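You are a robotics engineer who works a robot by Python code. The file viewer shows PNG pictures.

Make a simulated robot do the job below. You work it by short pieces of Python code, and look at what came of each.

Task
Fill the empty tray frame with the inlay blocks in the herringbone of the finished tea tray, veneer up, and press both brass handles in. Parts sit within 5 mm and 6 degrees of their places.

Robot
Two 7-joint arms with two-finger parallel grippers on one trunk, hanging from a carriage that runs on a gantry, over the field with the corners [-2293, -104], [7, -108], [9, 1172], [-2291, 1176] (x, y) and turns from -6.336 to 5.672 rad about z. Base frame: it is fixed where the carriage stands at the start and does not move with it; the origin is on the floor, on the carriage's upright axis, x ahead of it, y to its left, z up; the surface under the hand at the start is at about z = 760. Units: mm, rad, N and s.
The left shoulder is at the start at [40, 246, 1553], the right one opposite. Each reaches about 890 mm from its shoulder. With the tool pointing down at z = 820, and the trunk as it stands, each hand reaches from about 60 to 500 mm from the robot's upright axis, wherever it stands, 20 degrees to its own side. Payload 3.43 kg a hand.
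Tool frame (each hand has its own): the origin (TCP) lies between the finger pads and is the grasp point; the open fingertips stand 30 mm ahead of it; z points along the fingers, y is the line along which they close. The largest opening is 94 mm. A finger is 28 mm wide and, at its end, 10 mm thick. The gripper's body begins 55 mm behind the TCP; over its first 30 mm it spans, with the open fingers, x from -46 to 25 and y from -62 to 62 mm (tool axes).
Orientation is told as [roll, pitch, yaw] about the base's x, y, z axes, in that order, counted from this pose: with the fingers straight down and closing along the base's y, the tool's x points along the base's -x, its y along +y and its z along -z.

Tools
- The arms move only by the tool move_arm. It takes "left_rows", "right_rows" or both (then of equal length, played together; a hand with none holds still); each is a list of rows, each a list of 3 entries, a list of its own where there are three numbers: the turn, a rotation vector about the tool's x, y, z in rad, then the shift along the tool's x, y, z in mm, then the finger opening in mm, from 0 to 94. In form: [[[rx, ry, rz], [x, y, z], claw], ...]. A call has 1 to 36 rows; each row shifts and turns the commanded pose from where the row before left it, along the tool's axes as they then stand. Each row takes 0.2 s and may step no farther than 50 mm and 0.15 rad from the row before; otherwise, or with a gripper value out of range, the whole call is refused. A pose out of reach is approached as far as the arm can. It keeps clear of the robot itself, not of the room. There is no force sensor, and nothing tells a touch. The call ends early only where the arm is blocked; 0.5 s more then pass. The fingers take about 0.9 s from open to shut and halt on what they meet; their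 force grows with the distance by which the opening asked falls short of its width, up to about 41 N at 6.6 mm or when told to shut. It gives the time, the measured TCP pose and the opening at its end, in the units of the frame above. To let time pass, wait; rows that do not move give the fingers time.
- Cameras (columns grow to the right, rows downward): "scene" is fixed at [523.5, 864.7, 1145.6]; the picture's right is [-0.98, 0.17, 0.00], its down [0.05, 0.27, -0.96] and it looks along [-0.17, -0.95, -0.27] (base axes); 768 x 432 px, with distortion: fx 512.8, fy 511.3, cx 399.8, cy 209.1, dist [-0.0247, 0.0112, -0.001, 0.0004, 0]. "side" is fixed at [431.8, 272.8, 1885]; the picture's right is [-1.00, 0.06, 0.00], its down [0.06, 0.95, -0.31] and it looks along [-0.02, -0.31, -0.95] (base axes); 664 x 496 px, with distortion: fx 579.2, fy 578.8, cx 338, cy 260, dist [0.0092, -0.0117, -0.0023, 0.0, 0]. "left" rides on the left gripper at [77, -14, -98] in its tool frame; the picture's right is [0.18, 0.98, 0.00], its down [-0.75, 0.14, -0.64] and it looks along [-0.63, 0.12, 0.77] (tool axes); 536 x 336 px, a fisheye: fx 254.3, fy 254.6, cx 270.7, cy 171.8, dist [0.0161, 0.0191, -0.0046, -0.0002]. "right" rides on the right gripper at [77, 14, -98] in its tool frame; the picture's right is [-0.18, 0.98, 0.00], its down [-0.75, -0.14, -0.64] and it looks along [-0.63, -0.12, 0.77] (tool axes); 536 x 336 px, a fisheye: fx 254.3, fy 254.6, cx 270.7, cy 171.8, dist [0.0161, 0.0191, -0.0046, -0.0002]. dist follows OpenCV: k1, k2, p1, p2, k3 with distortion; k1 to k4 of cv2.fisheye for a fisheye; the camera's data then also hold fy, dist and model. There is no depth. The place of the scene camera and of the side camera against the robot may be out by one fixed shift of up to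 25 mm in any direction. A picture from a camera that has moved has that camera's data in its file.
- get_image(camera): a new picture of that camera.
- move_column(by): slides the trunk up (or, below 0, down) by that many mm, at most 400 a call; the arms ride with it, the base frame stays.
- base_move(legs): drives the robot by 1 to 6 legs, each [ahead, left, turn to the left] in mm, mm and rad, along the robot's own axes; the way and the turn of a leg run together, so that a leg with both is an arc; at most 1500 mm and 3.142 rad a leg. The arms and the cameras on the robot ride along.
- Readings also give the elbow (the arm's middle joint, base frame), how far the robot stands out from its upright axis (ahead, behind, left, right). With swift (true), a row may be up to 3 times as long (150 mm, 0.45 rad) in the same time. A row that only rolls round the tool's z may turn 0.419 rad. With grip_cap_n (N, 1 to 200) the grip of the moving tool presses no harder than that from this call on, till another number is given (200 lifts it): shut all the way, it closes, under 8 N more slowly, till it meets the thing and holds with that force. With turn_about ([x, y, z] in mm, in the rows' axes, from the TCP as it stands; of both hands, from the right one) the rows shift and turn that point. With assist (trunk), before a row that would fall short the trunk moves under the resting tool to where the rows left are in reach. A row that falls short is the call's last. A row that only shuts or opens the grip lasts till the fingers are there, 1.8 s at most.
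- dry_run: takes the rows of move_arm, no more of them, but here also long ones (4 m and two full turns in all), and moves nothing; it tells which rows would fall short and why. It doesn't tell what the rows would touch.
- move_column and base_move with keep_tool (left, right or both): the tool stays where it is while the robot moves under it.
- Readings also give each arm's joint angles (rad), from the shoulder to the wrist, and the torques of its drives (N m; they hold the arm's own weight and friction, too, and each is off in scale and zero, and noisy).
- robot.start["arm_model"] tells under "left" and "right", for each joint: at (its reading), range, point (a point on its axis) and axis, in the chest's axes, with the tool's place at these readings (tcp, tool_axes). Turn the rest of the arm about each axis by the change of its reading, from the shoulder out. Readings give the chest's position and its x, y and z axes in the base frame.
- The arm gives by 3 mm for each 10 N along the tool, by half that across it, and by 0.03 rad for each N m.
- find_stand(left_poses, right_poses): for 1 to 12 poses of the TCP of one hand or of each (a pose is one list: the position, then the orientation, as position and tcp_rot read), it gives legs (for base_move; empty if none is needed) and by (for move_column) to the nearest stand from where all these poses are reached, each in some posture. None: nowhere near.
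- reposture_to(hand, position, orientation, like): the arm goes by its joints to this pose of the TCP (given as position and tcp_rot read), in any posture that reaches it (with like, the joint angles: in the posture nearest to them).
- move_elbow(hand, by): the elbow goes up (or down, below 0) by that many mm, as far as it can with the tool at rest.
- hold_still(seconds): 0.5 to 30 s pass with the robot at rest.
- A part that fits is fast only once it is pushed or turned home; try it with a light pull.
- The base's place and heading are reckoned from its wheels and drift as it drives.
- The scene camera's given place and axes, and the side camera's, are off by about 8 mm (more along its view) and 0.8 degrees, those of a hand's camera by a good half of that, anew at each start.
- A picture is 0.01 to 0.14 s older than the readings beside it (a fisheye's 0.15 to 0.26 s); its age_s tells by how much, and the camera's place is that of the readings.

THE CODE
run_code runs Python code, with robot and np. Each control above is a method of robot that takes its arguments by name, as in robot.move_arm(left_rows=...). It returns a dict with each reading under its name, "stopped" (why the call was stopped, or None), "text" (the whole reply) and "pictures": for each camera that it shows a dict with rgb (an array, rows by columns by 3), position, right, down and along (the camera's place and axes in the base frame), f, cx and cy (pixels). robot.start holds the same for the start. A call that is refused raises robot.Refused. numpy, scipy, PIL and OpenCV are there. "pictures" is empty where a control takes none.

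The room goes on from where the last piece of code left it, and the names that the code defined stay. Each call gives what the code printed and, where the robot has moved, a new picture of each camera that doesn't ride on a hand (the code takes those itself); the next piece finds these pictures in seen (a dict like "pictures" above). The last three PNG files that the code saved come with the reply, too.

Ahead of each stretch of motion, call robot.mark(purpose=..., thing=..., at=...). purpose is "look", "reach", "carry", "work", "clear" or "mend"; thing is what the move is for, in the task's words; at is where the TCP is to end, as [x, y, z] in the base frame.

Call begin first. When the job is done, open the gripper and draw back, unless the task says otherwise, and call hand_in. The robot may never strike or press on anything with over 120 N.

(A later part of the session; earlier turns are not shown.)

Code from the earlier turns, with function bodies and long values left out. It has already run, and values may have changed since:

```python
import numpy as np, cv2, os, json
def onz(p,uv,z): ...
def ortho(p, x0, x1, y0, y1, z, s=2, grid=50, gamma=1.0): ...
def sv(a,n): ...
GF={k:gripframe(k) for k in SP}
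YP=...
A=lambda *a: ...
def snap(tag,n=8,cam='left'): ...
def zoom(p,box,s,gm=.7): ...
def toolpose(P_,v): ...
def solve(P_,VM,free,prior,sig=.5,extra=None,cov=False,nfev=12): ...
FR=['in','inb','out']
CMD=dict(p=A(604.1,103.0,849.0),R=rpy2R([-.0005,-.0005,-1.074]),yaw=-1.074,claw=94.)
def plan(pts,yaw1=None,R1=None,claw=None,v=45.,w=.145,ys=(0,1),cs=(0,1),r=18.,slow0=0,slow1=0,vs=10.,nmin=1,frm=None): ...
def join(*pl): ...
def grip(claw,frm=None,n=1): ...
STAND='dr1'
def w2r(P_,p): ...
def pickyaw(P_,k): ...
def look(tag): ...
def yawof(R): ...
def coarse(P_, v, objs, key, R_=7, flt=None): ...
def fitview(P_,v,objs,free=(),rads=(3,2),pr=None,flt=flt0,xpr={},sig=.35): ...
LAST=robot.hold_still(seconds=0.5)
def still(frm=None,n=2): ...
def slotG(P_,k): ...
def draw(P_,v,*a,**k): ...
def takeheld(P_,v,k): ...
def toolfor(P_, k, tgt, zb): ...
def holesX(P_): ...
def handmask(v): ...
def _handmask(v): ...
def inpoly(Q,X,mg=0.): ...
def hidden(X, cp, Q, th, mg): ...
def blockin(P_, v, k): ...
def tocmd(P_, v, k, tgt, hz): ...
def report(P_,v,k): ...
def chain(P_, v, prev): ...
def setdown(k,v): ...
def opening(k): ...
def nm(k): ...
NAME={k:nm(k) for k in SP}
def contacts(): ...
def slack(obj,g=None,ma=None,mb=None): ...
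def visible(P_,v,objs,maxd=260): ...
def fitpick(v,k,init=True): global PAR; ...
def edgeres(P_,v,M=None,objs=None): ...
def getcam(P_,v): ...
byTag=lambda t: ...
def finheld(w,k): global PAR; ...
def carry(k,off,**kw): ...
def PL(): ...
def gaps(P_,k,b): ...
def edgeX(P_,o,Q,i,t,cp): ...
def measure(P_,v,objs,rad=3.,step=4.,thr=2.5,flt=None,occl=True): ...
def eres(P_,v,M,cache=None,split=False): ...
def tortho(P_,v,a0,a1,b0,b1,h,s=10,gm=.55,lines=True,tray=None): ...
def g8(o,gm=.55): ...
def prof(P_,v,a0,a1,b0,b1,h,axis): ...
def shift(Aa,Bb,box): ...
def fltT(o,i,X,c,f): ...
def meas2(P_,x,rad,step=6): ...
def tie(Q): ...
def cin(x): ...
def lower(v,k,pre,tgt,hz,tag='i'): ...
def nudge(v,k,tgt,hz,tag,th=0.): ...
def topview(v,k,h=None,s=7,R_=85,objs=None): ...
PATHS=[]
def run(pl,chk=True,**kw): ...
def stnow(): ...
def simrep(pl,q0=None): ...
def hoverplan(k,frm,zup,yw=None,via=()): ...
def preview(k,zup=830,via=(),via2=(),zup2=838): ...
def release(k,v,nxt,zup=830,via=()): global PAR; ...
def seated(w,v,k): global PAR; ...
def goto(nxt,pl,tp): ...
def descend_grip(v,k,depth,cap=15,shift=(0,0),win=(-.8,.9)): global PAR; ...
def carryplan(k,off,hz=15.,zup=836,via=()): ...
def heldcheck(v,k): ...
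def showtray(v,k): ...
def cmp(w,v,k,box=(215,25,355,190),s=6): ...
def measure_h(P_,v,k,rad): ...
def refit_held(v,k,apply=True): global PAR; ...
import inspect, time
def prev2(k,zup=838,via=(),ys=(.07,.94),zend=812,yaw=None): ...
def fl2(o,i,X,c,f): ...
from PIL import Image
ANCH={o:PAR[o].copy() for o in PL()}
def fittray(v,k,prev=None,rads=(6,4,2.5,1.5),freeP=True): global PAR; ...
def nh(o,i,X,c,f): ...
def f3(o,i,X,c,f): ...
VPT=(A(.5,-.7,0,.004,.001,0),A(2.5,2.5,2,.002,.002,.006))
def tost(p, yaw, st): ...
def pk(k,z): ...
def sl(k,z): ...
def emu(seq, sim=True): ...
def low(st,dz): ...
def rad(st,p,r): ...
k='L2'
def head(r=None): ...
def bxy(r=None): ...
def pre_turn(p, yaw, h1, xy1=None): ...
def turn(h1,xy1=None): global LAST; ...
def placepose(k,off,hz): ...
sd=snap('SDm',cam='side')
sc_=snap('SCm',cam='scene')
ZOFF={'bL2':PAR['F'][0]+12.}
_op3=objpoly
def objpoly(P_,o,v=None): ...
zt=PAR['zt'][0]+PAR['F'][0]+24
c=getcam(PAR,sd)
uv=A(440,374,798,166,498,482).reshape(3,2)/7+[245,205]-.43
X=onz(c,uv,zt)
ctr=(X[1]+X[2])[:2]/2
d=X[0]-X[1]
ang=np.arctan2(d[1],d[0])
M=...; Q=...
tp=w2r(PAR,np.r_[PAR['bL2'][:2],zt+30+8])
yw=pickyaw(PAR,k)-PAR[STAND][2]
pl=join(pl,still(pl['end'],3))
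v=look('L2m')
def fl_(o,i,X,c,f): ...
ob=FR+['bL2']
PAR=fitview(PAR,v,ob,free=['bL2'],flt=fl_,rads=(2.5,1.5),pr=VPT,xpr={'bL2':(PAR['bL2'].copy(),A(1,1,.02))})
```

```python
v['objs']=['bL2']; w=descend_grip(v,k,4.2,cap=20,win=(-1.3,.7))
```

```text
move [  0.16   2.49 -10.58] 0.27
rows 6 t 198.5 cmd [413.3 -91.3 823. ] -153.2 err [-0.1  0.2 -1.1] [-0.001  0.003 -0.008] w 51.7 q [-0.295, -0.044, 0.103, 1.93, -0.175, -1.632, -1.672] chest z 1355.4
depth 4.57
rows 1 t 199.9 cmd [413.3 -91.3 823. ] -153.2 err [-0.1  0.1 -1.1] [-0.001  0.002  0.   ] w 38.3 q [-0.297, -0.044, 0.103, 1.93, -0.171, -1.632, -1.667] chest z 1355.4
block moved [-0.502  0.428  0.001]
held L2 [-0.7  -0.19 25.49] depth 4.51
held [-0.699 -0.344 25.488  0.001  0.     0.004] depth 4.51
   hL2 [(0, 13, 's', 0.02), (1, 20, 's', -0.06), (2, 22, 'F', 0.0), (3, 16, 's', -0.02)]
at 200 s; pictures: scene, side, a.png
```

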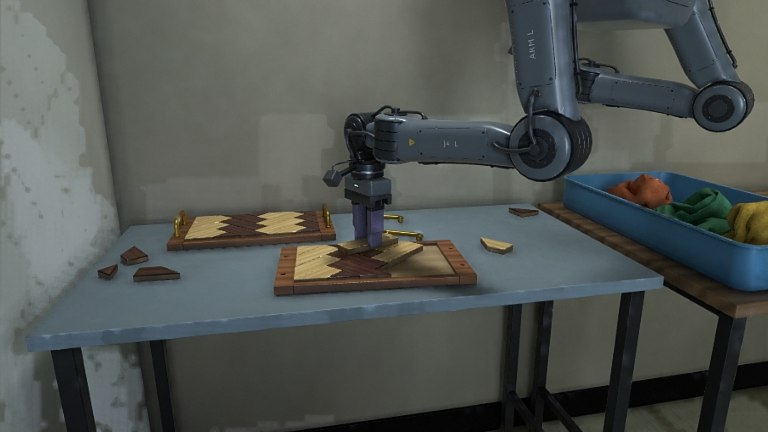

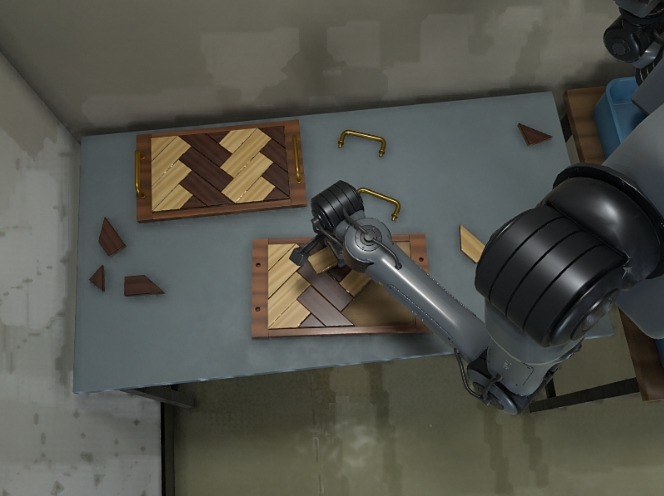

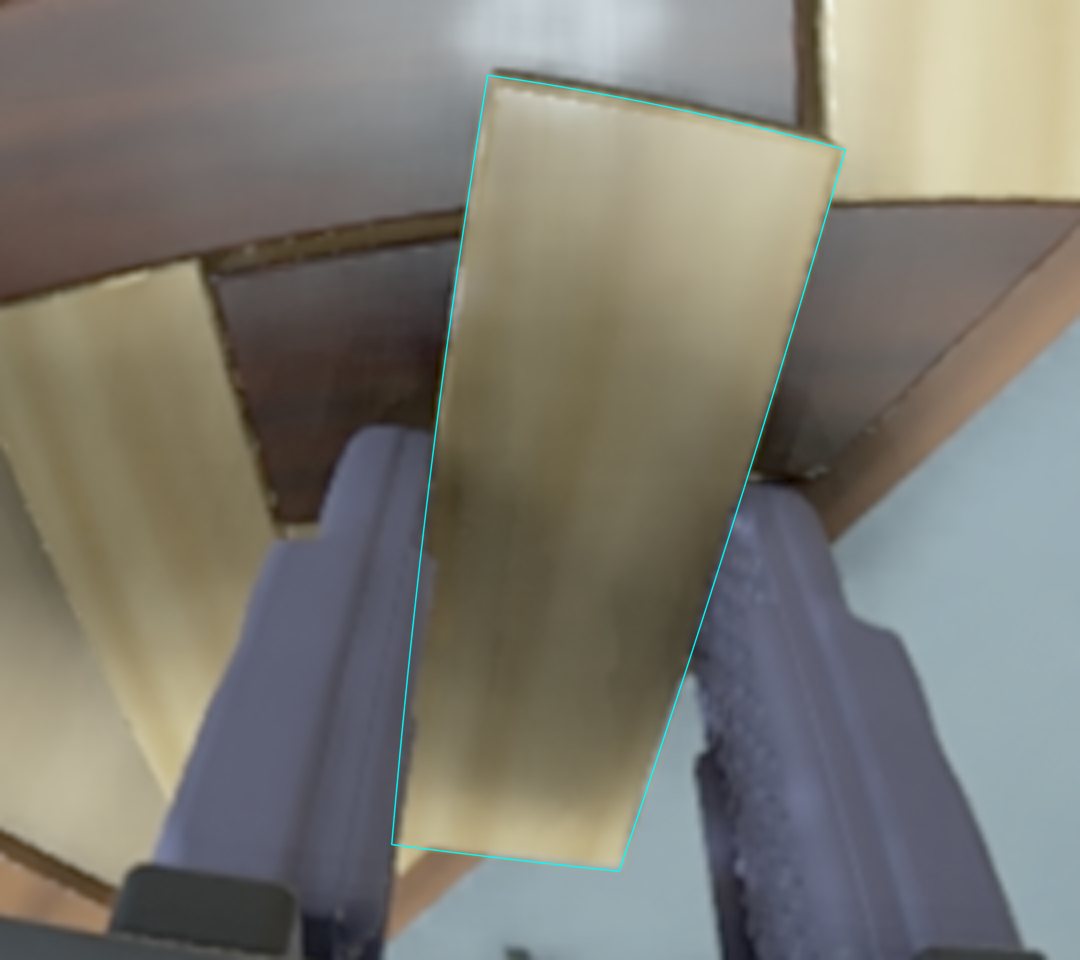

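```python
ZOFF.clear()
def carryplan(k,off,hz=15.,zup=836,via=(),v=32.):
    tp,yw=placepose(k,off,hz)
    pl=plan([np.r_[CMD['p'][:2],zup]]+[np.r_[x,zup] for x in via]+[np.r_[tp[:2],zup],tp],yw,ys=(.07,.92),slow0=4,slow1=5,vs=7,v=v,r=[16]+[80]*len(via)+[12]); return join(pl,still(pl['end'],3)),tp
v=carry(k,A(-2.5,-.3),zup=835,hz=16.5,v=25.)
if v is not None:
    fittray(v,k); heldcheck(v,k); showtray(v,k)
```

```text
rows 11 t 202.2 cmd [355.2  -1.5 825.6] -136.4 err [ 0.6 -0.5  0.3] [-0.006  0.    -0.003] w 38.3 q [-0.623, -0.089, 0.122, 2.157, -0.096, -1.525, -1.492] chest z 1355.4
L2h sd [0.1773, 0.1034, 0.1076, 0.001, 0.0008, 0.0009]
   in [(0, 21, 's', 0.11), (3, 20, 'F', -0.02)]
   inb [(0, 9, 's', -0.35), (3, 27, 's', -0.05)]
   out [(0, 42, 's', 0.0), (2, 25, 's', 0.02), (3, 18, 's', 0.15)]
   pL8 [(0, 10, 's', -0.01)]
   pL6 [(0, 1, 'F', 0.8)]
   pD8 [(0, 16, 's', -0.0)]
   pD6 [(3, 15, 's', 0.08)]
   pD5 [(2, 16, 's', 0.02)]
   pL3 [(0, 5, 's', 0.02), (3, 3, 'F', -0.25)]
   placed {'pL8': [1.76, -0.59, -0.14], 'pL6': [1.5, -1.1, -0.01], 'pD8': [2.76, 0.16, 0.59], 'pD6': [1.5, -1.06, 0.08], 'pD5': [1.5, -0.67, 0.0], 'pL3': [3.29, -0.0, 0.71]}
L2 off slot [-2.35 -1.52] deg -0.13 h 16.23 tilt [-0.0014  0.0047] | tool-cmd [ 0.15 -1.09 -0.27]
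   gaps {'+b': [2.59], 'L3': [4.04, 2.88], 'D7': [1.35, 1.27], 'D8': [4.79, 5.29]}
   hL2 [(0, 14, 's', -0.04), (1, 26, 's', 0.15), (2, 22, 'F', 0.07), (3, 16, 's', -0.03)]
at 202 s; pictures: scene, side, a.png
```

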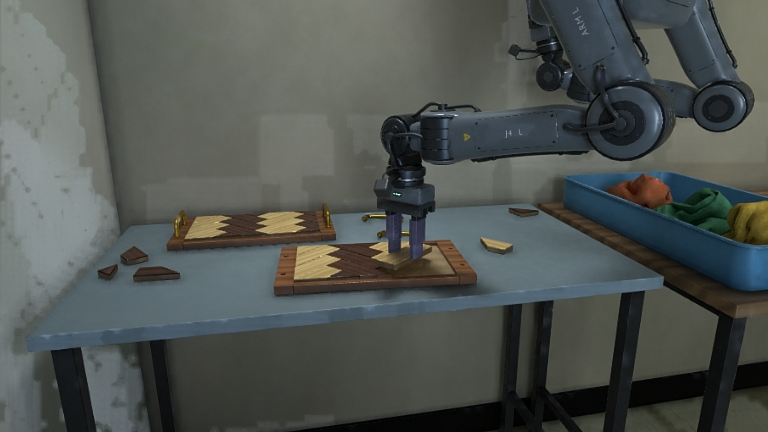

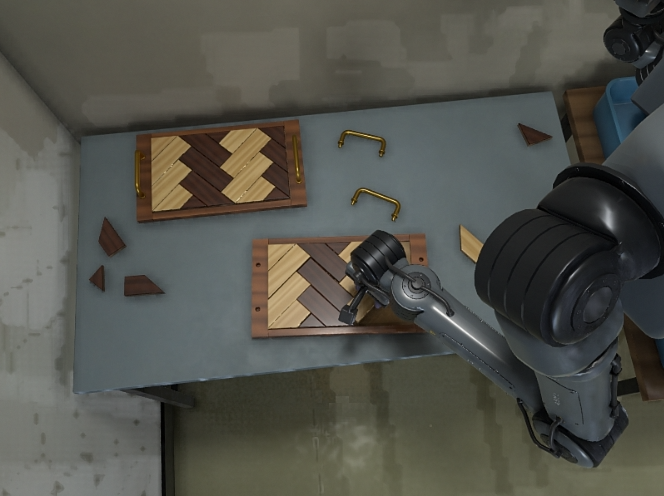

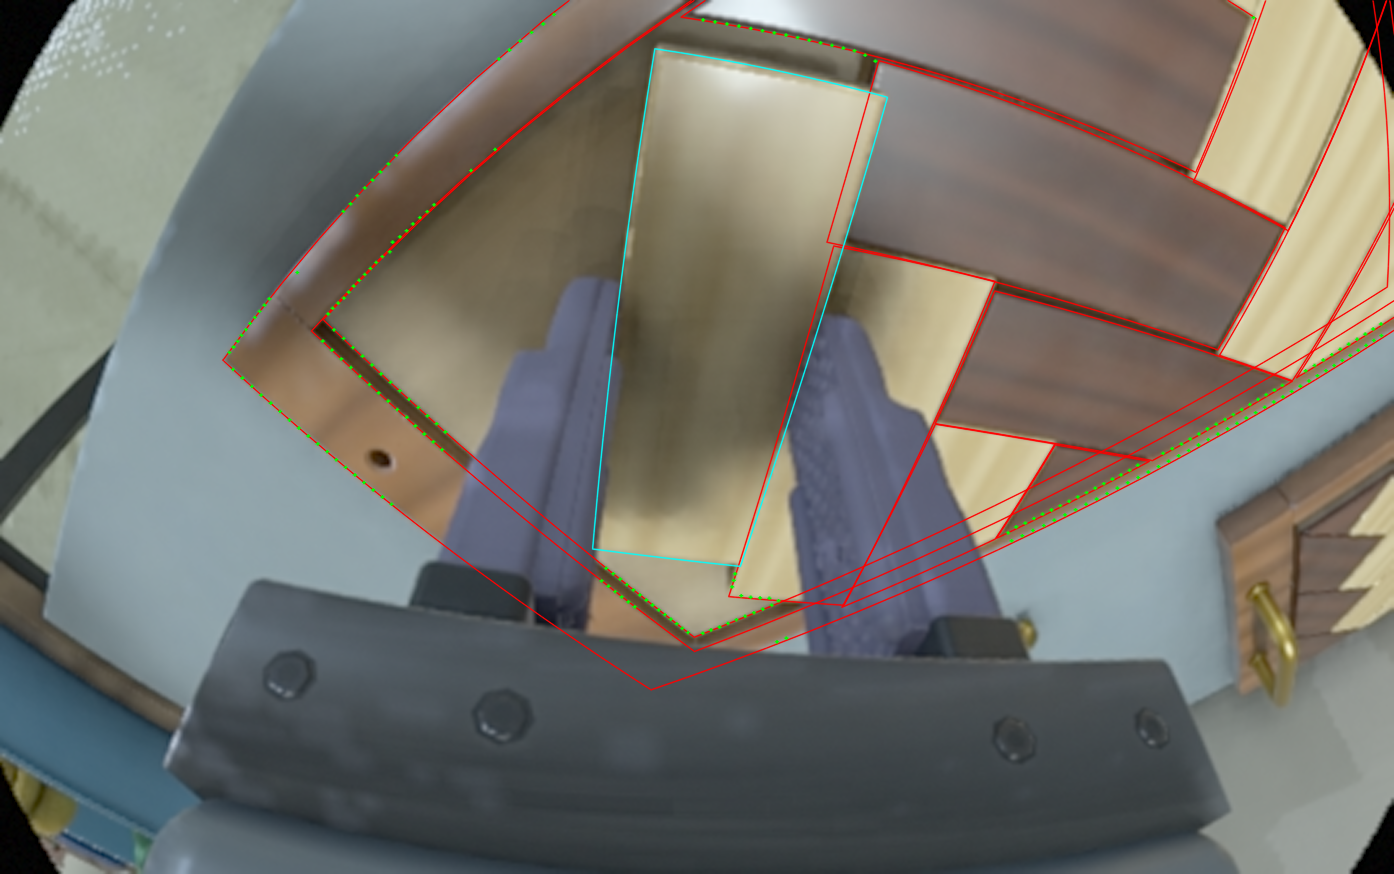

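```python
v=lower(v,k,A(-3.5,-1.4),A(1.6,0.1),5.0); heldcheck(v,k); showtray(v,k)
preview('L1',zup2=832)
```

```text
move [  3.99   1.52 -11.23] 0.13
rows 12 t 204.7 cmd [359.2  -0.  814.4] -136.2 err [ 0.9 -2.5 -1.4] [-0.004  0.002 -0.005] w 38.3 q [-0.606, -0.096, 0.143, 2.114, -0.103, -1.501, -1.506] chest z 1355.4
L2i sd [0.2049, 0.0847, 0.116, 0.0011, 0.0009, 0.001]
   in [(0, 25, 's', -0.02), (3, 15, 'F', -0.06)]
   inb [(3, 19, 's', -0.05)]
   out [(0, 37, 's', -0.02), (2, 47, 's', 0.01), (3, 19, 's', 0.04)]
   pL8 [(0, 8, 's', -0.01)]
   pD7 [(0, 1, 's', 0.01)]
   pD6 [(2, 1, 's', 1.36), (3, 16, 's', 0.06)]
   pD5 [(2, 16, 's', -0.01)]
   pL3 [(0, 7, 's', -0.03), (3, 9, 'F', -0.04)]
   placed {'pL8': [1.76, -0.61, -0.15], 'pD7': [1.27, 1.17, -0.28], 'pD6': [1.44, -0.92, 0.13], 'pD5': [1.5, -0.52, -0.03], 'pL3': [3.05, 0.19, 0.5]}
L2 off slot [ 2.12 -0.87] deg -0.02 h 3.72 tilt [-0.0019  0.0055] | tool-cmd [ 0.64 -2.06 -1.55]
   gaps {'+b': [1.89], 'L3': [0.85, 0.12], 'D7': [-1.23, -1.41], 'D8': [1.2, 1.63]}
   hL2 [(0, 13, 's', -0.04), (1, 28, 's', -0.38), (2, 22, 'F', 0.07), (3, 16, 's', -0.05)]
L1 (-229, -135) 20 15 | reach: ok | all: ok 
     J1 -0.66 J2 -0.09 J3 -0.78..0.14 J4 1.99..2.18 J5 -0.57..-0.10 J6 -1.61 J7 -1.70..-1.49 err 0 elbow r 254 end [-0.3   0.31 -0.78  1.99 -0.56 -1.56 -1.65] 
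     J1 -0.76 J2 -0.10 J3 -0.81..0.14 J4 1.96..2.24 J5 -0.57..-0.10 J6 -1.61 J7 -1.70..-1.42 err 0 elbow r 254 end [-0.74 -0.1   0.13  2.17 -0.1  -1.43 -1.46]
at 205 s; pictures: scene, side, a.png
```

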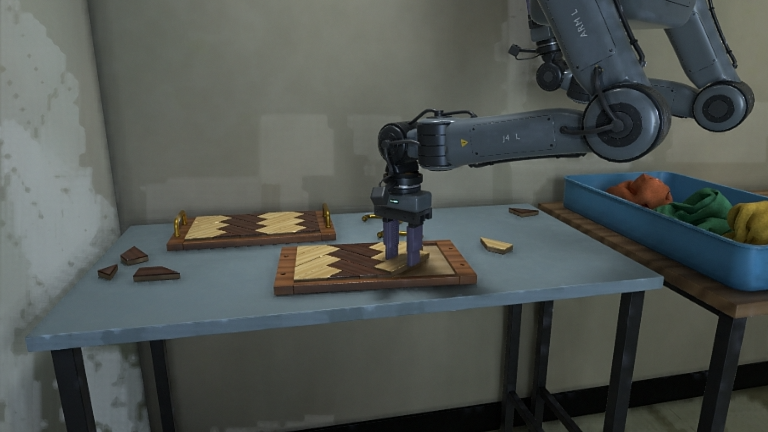

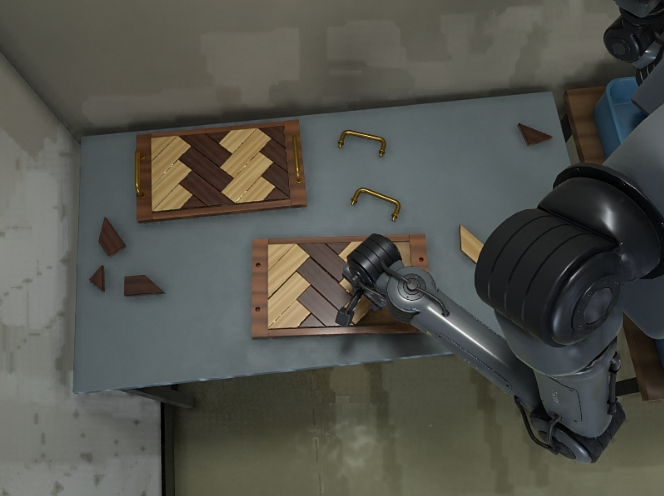

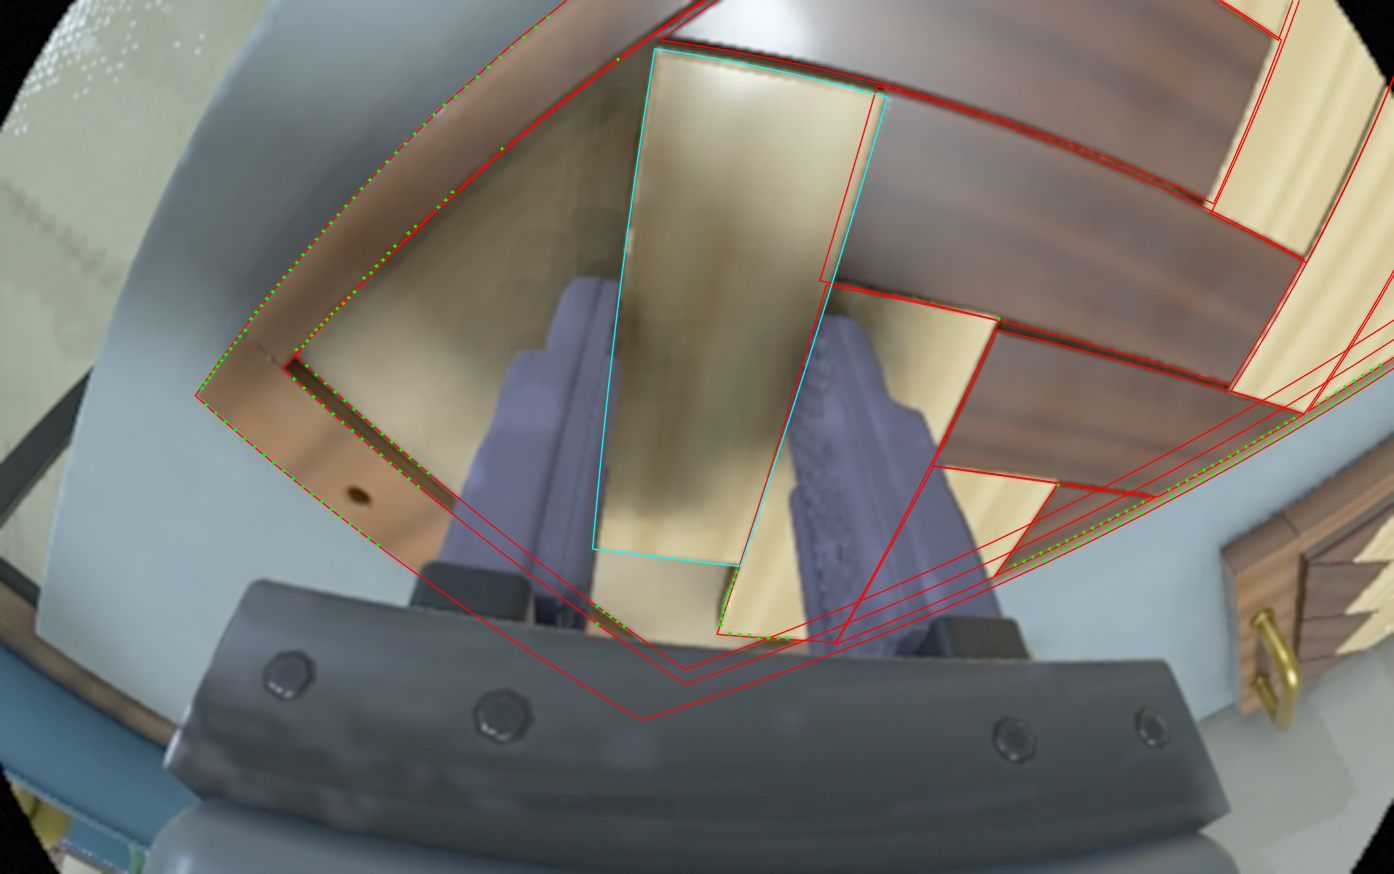

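```python
def release2(k,v,op,dz=0.):
    robot.mark(purpose='clear',thing=NAME[k],at=[float(x) for x in CMD['p']+[0,0,15]])
    if dz:
        p_=plan([CMD['p']+[0,0,dz]],v=3); pl=join(p_,grip(op,p_['end']))
    else: pl=grip(op)
    run(pl,chk=False); setdown(k,v); w=look(k+'r'); seated(w,v,k); ANCH['p'+k]=PAR['p'+k].copy(); return w
w=release2(k,v,52.,1.4)
```

```text
rows 2 t 205.6 cmd [359.2  -0.  815.8] -136.2 err [ 1.4 -1.8 -2.4] [-0.006  0.003 -0.005] w 52.2 q [-0.606, -0.098, 0.143, 2.117, -0.103, -1.503, -1.506] chest z 1355.4
seated L2 [ 2.52 -0.62] -0.1 moved [ 0.392  0.256 -0.001]
   pL2 [(0, 13, 's', 0.02), (1, 1, 's', -0.28), (3, 41, 's', -0.02)]
   gaps {'+b': [1.67], 'L3': [0.83, -0.0], 'D7': [-1.41, -1.53], 'D8': [0.72, 1.2]}
at 206 s; pictures: scene, side, a.png
```

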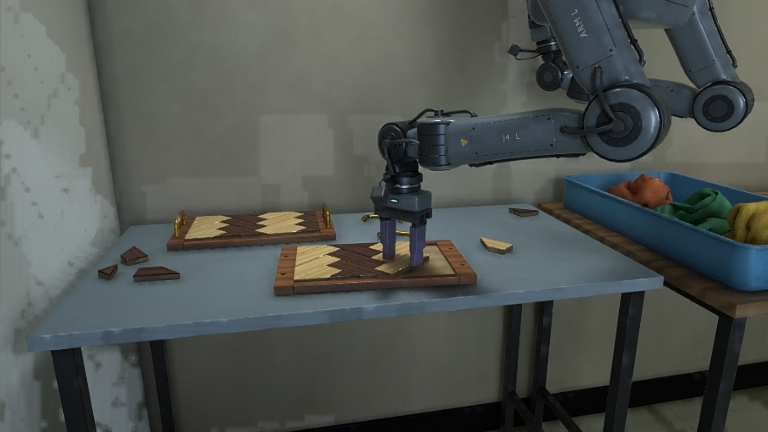

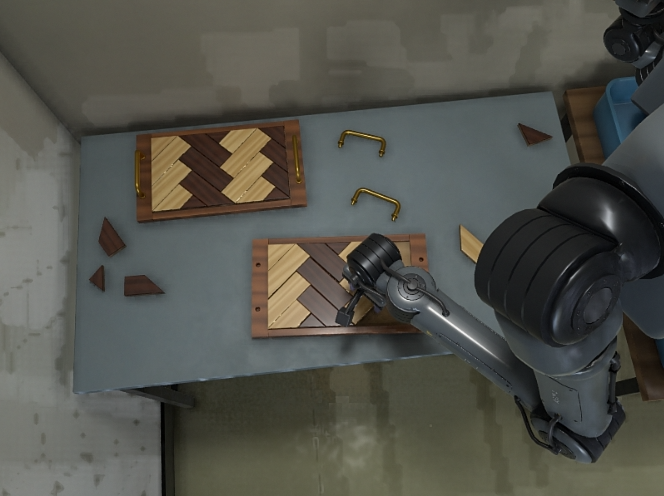

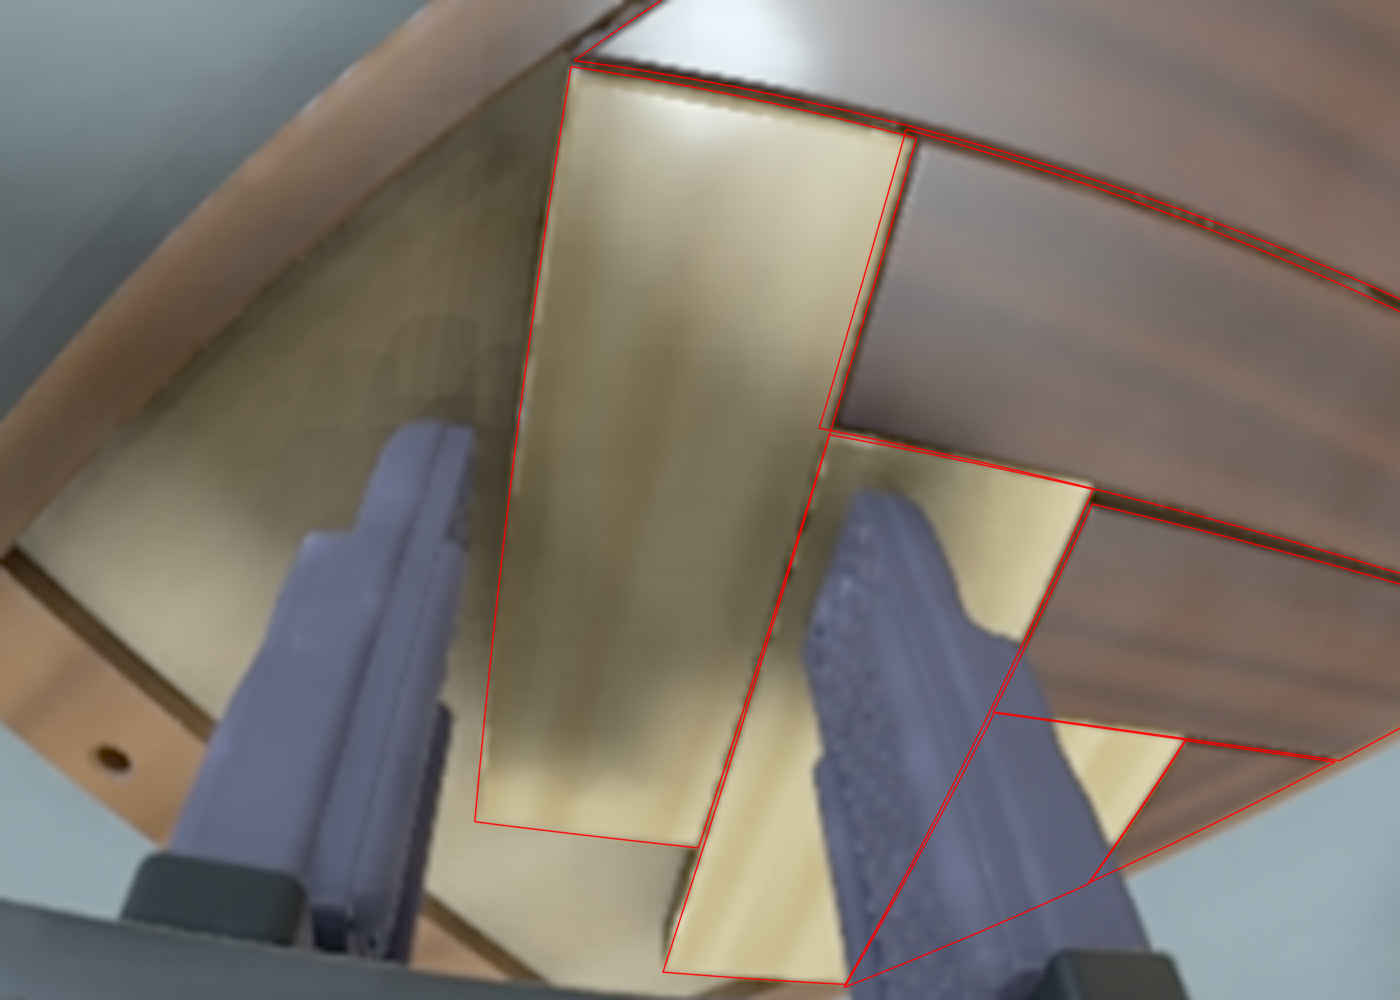

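```python
ANCH['pD7']=np.r_[slotG(PAR,'D7')+A(2.3,.1),-.004]; PAR['pD7']=ANCH['pD7'].copy()
k='L1'; nx=hoverplan(k,CMD,830); v=goto(k,*nx); print(PAR['b'+k],np.degrees(pickyaw(PAR,k)),np.degrees(PAR['b'+k][2]+GF[k][1]),GF[k])
```

```text
rows 19 t 209.5 cmd [141.3 -87.2 810.8] -228.9 err [ 0.1  0.2 -1. ] [-0.005 -0.005  0.001] w 52.2 q [-0.281, 0.328, -0.815, 1.993, -0.522, -1.562, -1.662] chest z 1354.3
L1 seen {'bL1': (89, 0.18)} tool-cmd [ 0.81  0.33 -0.16] rpy [-0.0015  0.0062] sd z 0.17
[141.78331614 -87.24999898  -1.64188365] -229.07300347085535 -49.07300347085535 (array([-82.7314934 ,  58.68986284]), np.float64(0.7853981633974483), np.float64(39.99999999999999))
at 210 s; pictures: scene, side, b.png
```

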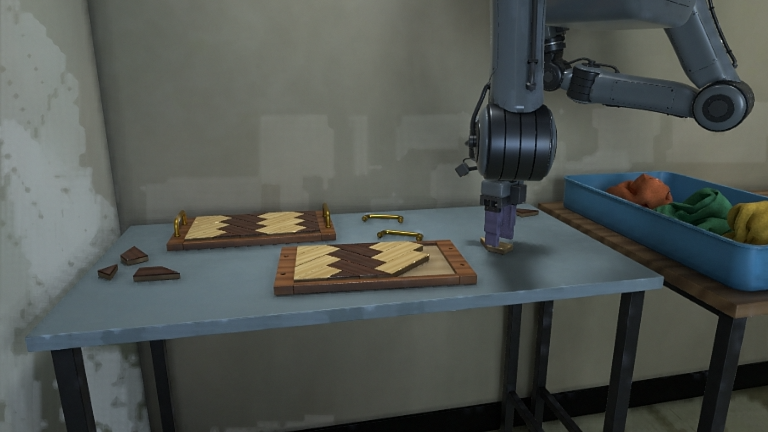

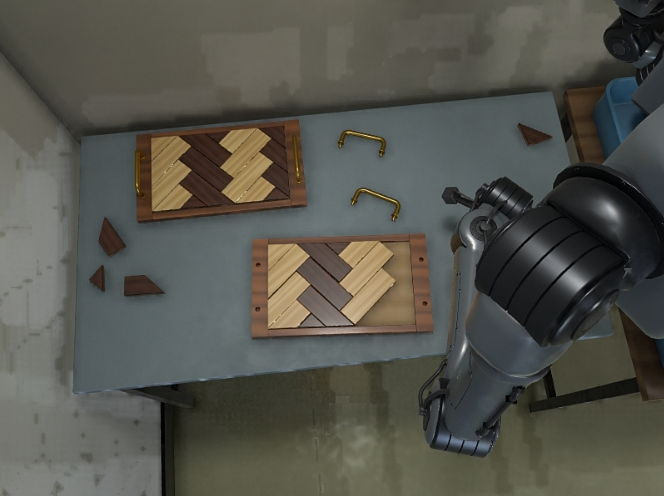

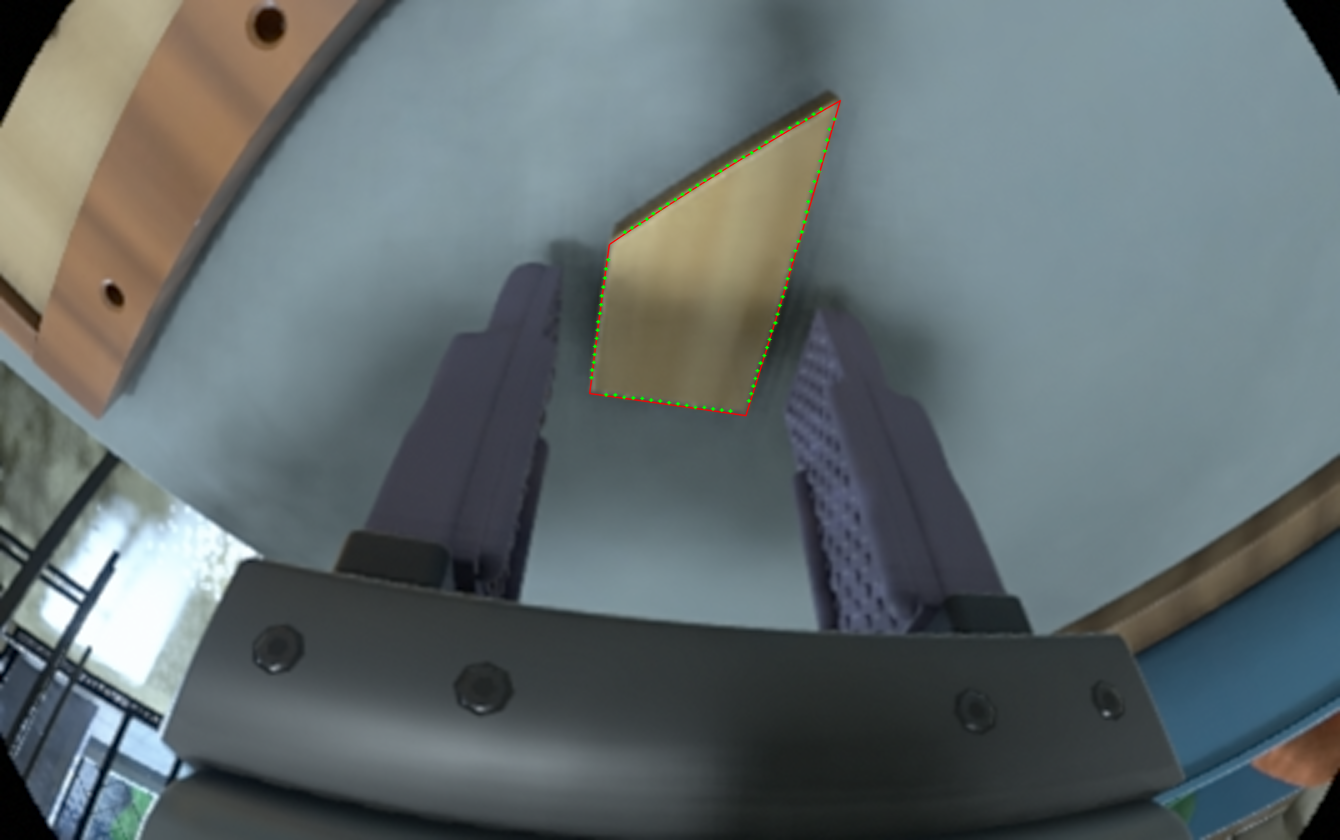

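```python
w=descend_grip(v,k,3.6,cap=20,win=(-.8,1.1))
```

```text
move [ -0.83  -0.36 -10.44] -0.28
rows 6 t 210.8 cmd [140.4 -87.6 800.4] -229.1 err [-0.5 -1.   0.1] [-0.002 -0.003 -0.002] w 52.2 q [-0.26, 0.339, -0.836, 1.963, -0.522, -1.534, -1.649] chest z 1354.3
depth 2.51
rows 3 t 211.5 cmd [140.4 -87.6 799.3] -229.1 err [-0.3 -1.8 -1.5] [-0.002 -0.003 -0.002] w 52.2 q [-0.257, 0.335, -0.836, 1.957, -0.522, -1.529, -1.651] chest z 1354.3
depth 3.74
rows 1 t 212.7 cmd [140.4 -87.6 799.3] -229.1 err [-0.4 -1.7 -1.5] [-0.002 -0.003 -0.002] w 38.2 q [-0.257, 0.337, -0.836, 1.957, -0.522, -1.529, -1.649] chest z 1354.3
block moved [-0.32   0.6   -0.005]
held L1 [-1.56 -0.07 25.85] depth 4.15
held [-1.52  -0.066 25.761 -0.    -0.001  0.   ] depth 4.24
   hL1 [(0, 29, 'F', 0.0), (2, 16, 's', -0.02), (3, 17, 's', 0.09)]
at 213 s; pictures: scene, side, a.png
```

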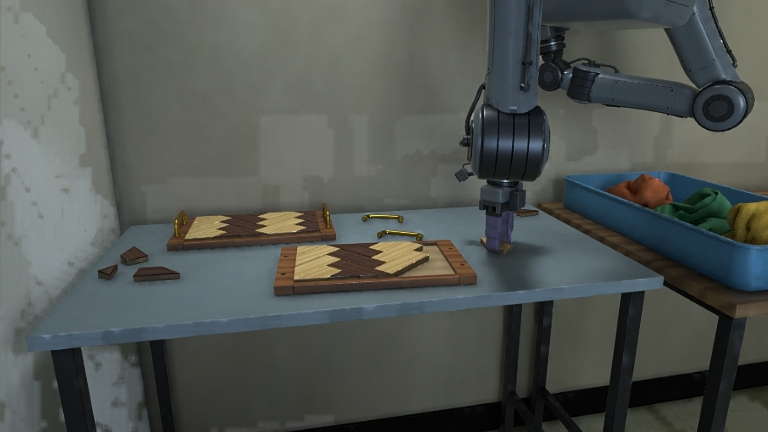

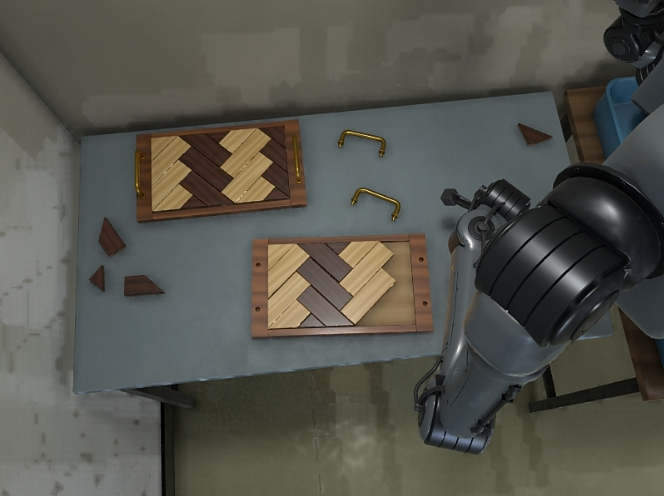

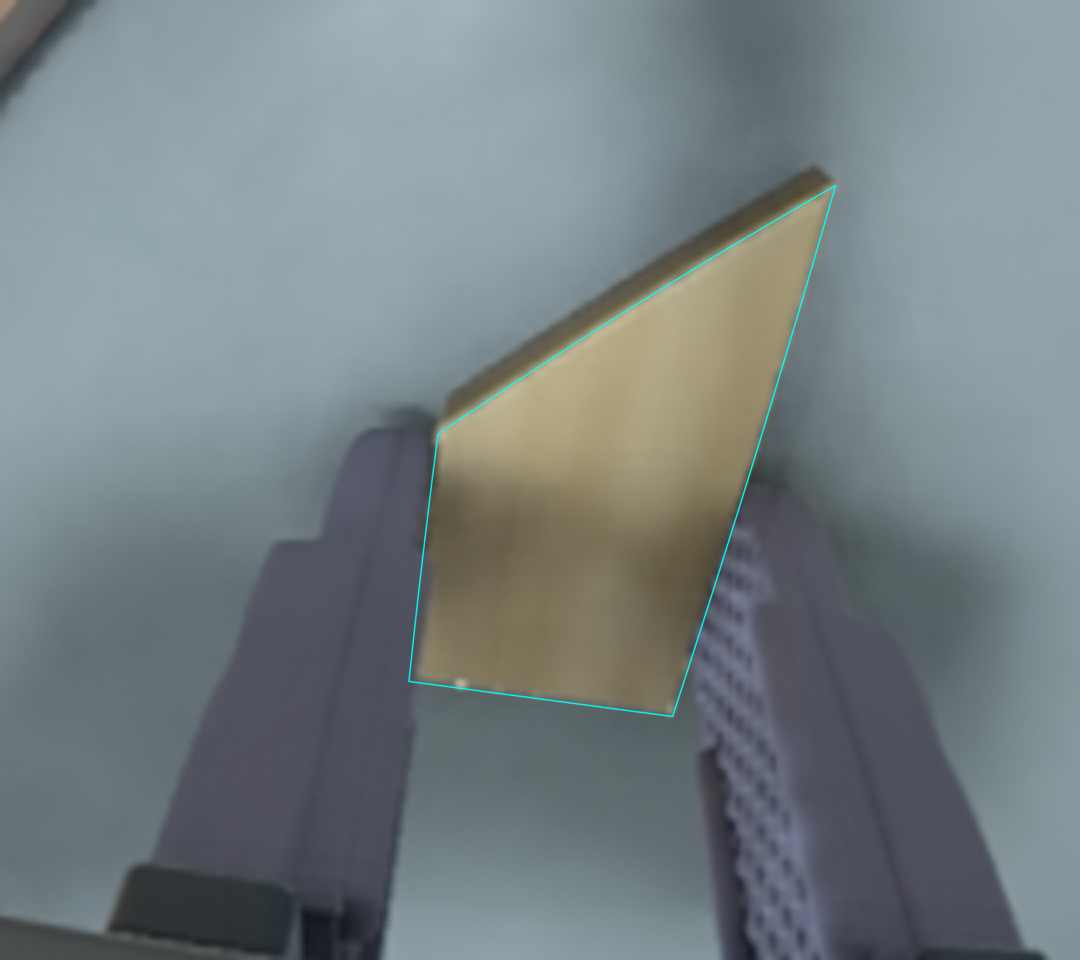

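```python
v=carry(k,A(-1.8,-1.),zup=834,hz=16.)
if v is not None:
    fittray(v,k); heldcheck(v,k); showtray(v,k)
```

```text
rows 19 t 216.7 cmd [331.1  29.3 825.4] -136.3 err [-0.1 -1.2  0.2] [-0.006 -0.003 -0.001] w 0.1 q [-0.747, -0.106, 0.127, 2.215, -0.108, -1.456, -1.494] chest z 1354.3
L1h sd [0.189, 0.0703, 0.1715, 0.0011, 0.0009, 0.0013]
   in [(0, 33, 's', 0.01), (3, 14, 'F', -0.08)]
   inb [(3, 13, 's', -0.02)]
   out [(0, 48, 's', -0.08), (3, 22, 's', -0.01)]
   pL7 [(2, 7, 's', -0.01)]
   pL5 [(1, 1, 'F', 0.02)]
   pD8 [(2, 4, 's', 0.56)]
   pD7 [(0, 1, 's', -0.17)]
   pD6 [(3, 5, 's', 0.14)]
   pD5 [(2, 10, 's', 3.58)]
   pL4 [(0, 15, 's', 0.0)]
   pL3 [(0, 2, 's', -0.27)]
   placed {'pL7': [0.86, -0.96, 0.05], 'pL5': [1.48, 0.32, -0.01], 'pD8': [3.1, 0.51, 0.69], 'pD7': [2.46, 0.26, -0.28], 'pD6': [1.5, -0.78, 0.05], 'pD5': [1.5, -0.85, 0.04], 'pL4': [2.01, -0.82, 0.01], 'pL3': [3.06, 0.4, 0.48]}
L1 off slot [-2.39 -2.31] deg 0.04 h 16.02 tilt [0.0033 0.0116] | tool-cmd [-0.65 -1.1   0.02]
   gaps {'+b': [3.12, 3.16], 'L2': [2.97, 3.17]}
   hL1 [(0, 3, 'F', 0.64), (3, 18, 's', -0.19)]
at 217 s; pictures: scene, side, a.png
```

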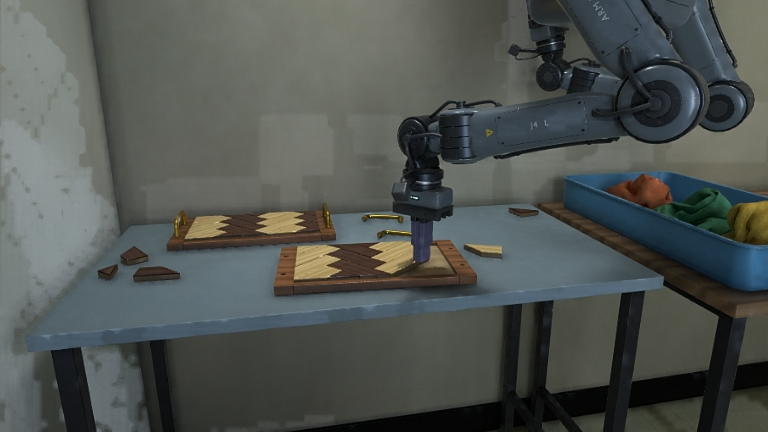

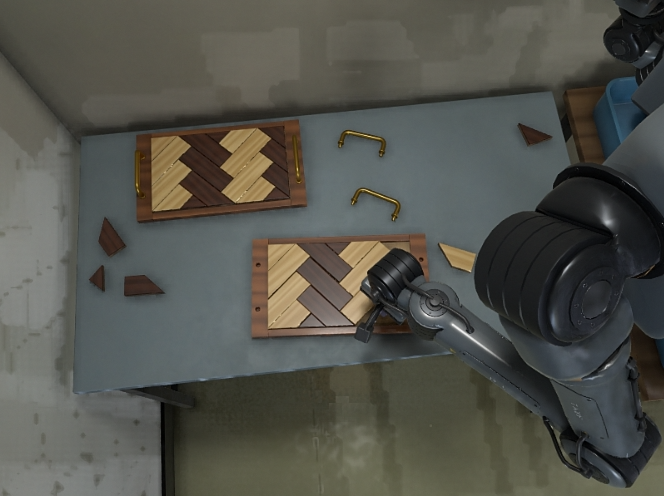

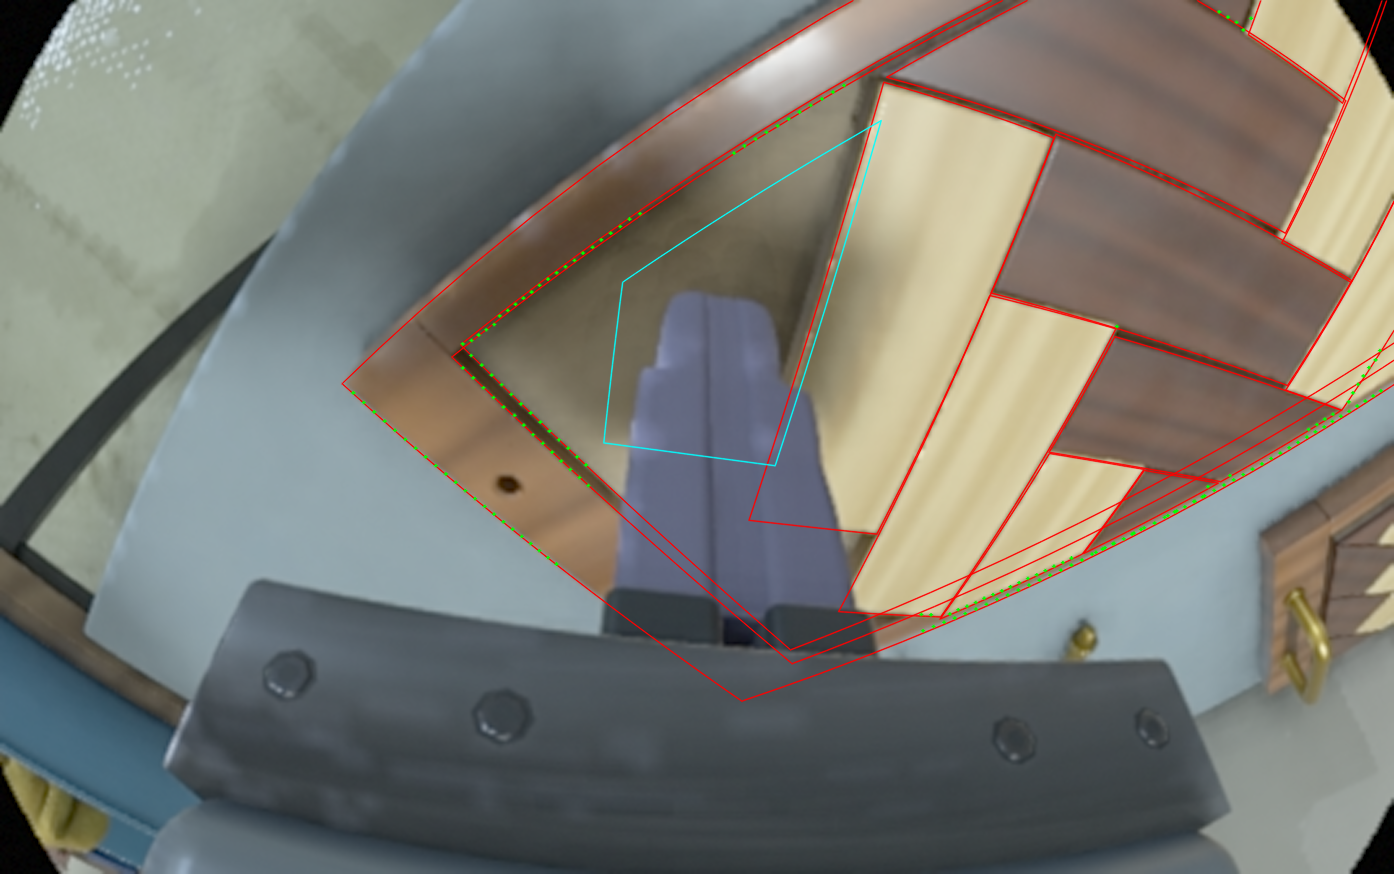

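```python
sd=snap('SDn',cam='side'); sc_=snap('SCn',cam='scene')
Image.fromarray(sd['rgb'][220:290,400:500]).resize((100*12,70*12),Image.BICUBIC).save('a.png')
Image.fromarray(sc_['rgb'][225:275,440:520]).resize((80*14,50*14),Image.BICUBIC).save('b.png')
print(LAST['text'])
ps=PATHS[-1]['ps']; print(np.array([np.r_[p_,np.degrees(yawof(R_))] for p_,R_ in ps]).round(0))
```

```text
t: 216.7
left_position: [331.0, 28.1, 825.6]
left_tcp_rot: [0.007, -0.002, -2.38]
left_gripper_width: 0.1
left_joint angles: [-0.747, -0.106, 0.127, 2.215, -0.108, -1.456, -1.494]
left_joint torques: [-2.34, -1.11, 0.31, 8.82, -0.2, -0.14, -0.03]
left_elbow: [81.2, 285.8, 1085.7]
right_position: [-26.3, -325.7, 1298.9]
right_tcp_rot: [-3.019, -0.178, 2.257]
right_gripper_width: 93.9
right_joint angles: [-0.602, 0.129, 0.009, 2.414, -0.037, 1.157, -0.021]
right_joint torques: [-0.74, 1.8, 0.56, 8.44, 0.34, 0.45, -0.34]
right_elbow: [-297.3, -41.9, 1060.0]
left joints allow a turn about the tool's z of: [2.269, -5.585]
trunk travel left (down, up): [-507.0, 274.0]
robot x, y, heading: [4.2, 23.8, -0.95]
stands out: [347.0, 239.0, 367.0, 346.0]
chest position: [7.0, 24.5, 1354.3]
chest axes: [[0.5855, -0.8107, 0.0], [0.8107, 0.5855, 0.0], [0.0, 0.0, 1.0]]
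[[ 140.  -88.  799.  131.]
 [ 140.  -88.  803.  131.]
 [ 140.  -88.  814.  131.]
 [ 146.  -84.  832.  138.]
 [ 162.  -74.  834.  146.]
 [ 179.  -64.  834.  154.]
 [ 195.  -54.  834.  162.]
 [ 212.  -44.  834.  171.]
 [ 228.  -34.  834.  179.]
 [ 245.  -24.  834. -173.]
 [ 261.  -14.  834. -165.]
 [ 278.   -3.  834. -157.]
 [ 294.    7.  834. -149.]
 [ 311.   17.  834. -140.]
 [ 326.   26.  834. -136.]
 [ 331.   29.  829. -136.]
 [ 331.   29.  825. -136.]
 [ 331.   29.  825. -136.]
 [ 331.   29.  825. -136.]
 [ 331.   29.  825. -136.]]
at 217 s; pictures: a.png, b.png
```

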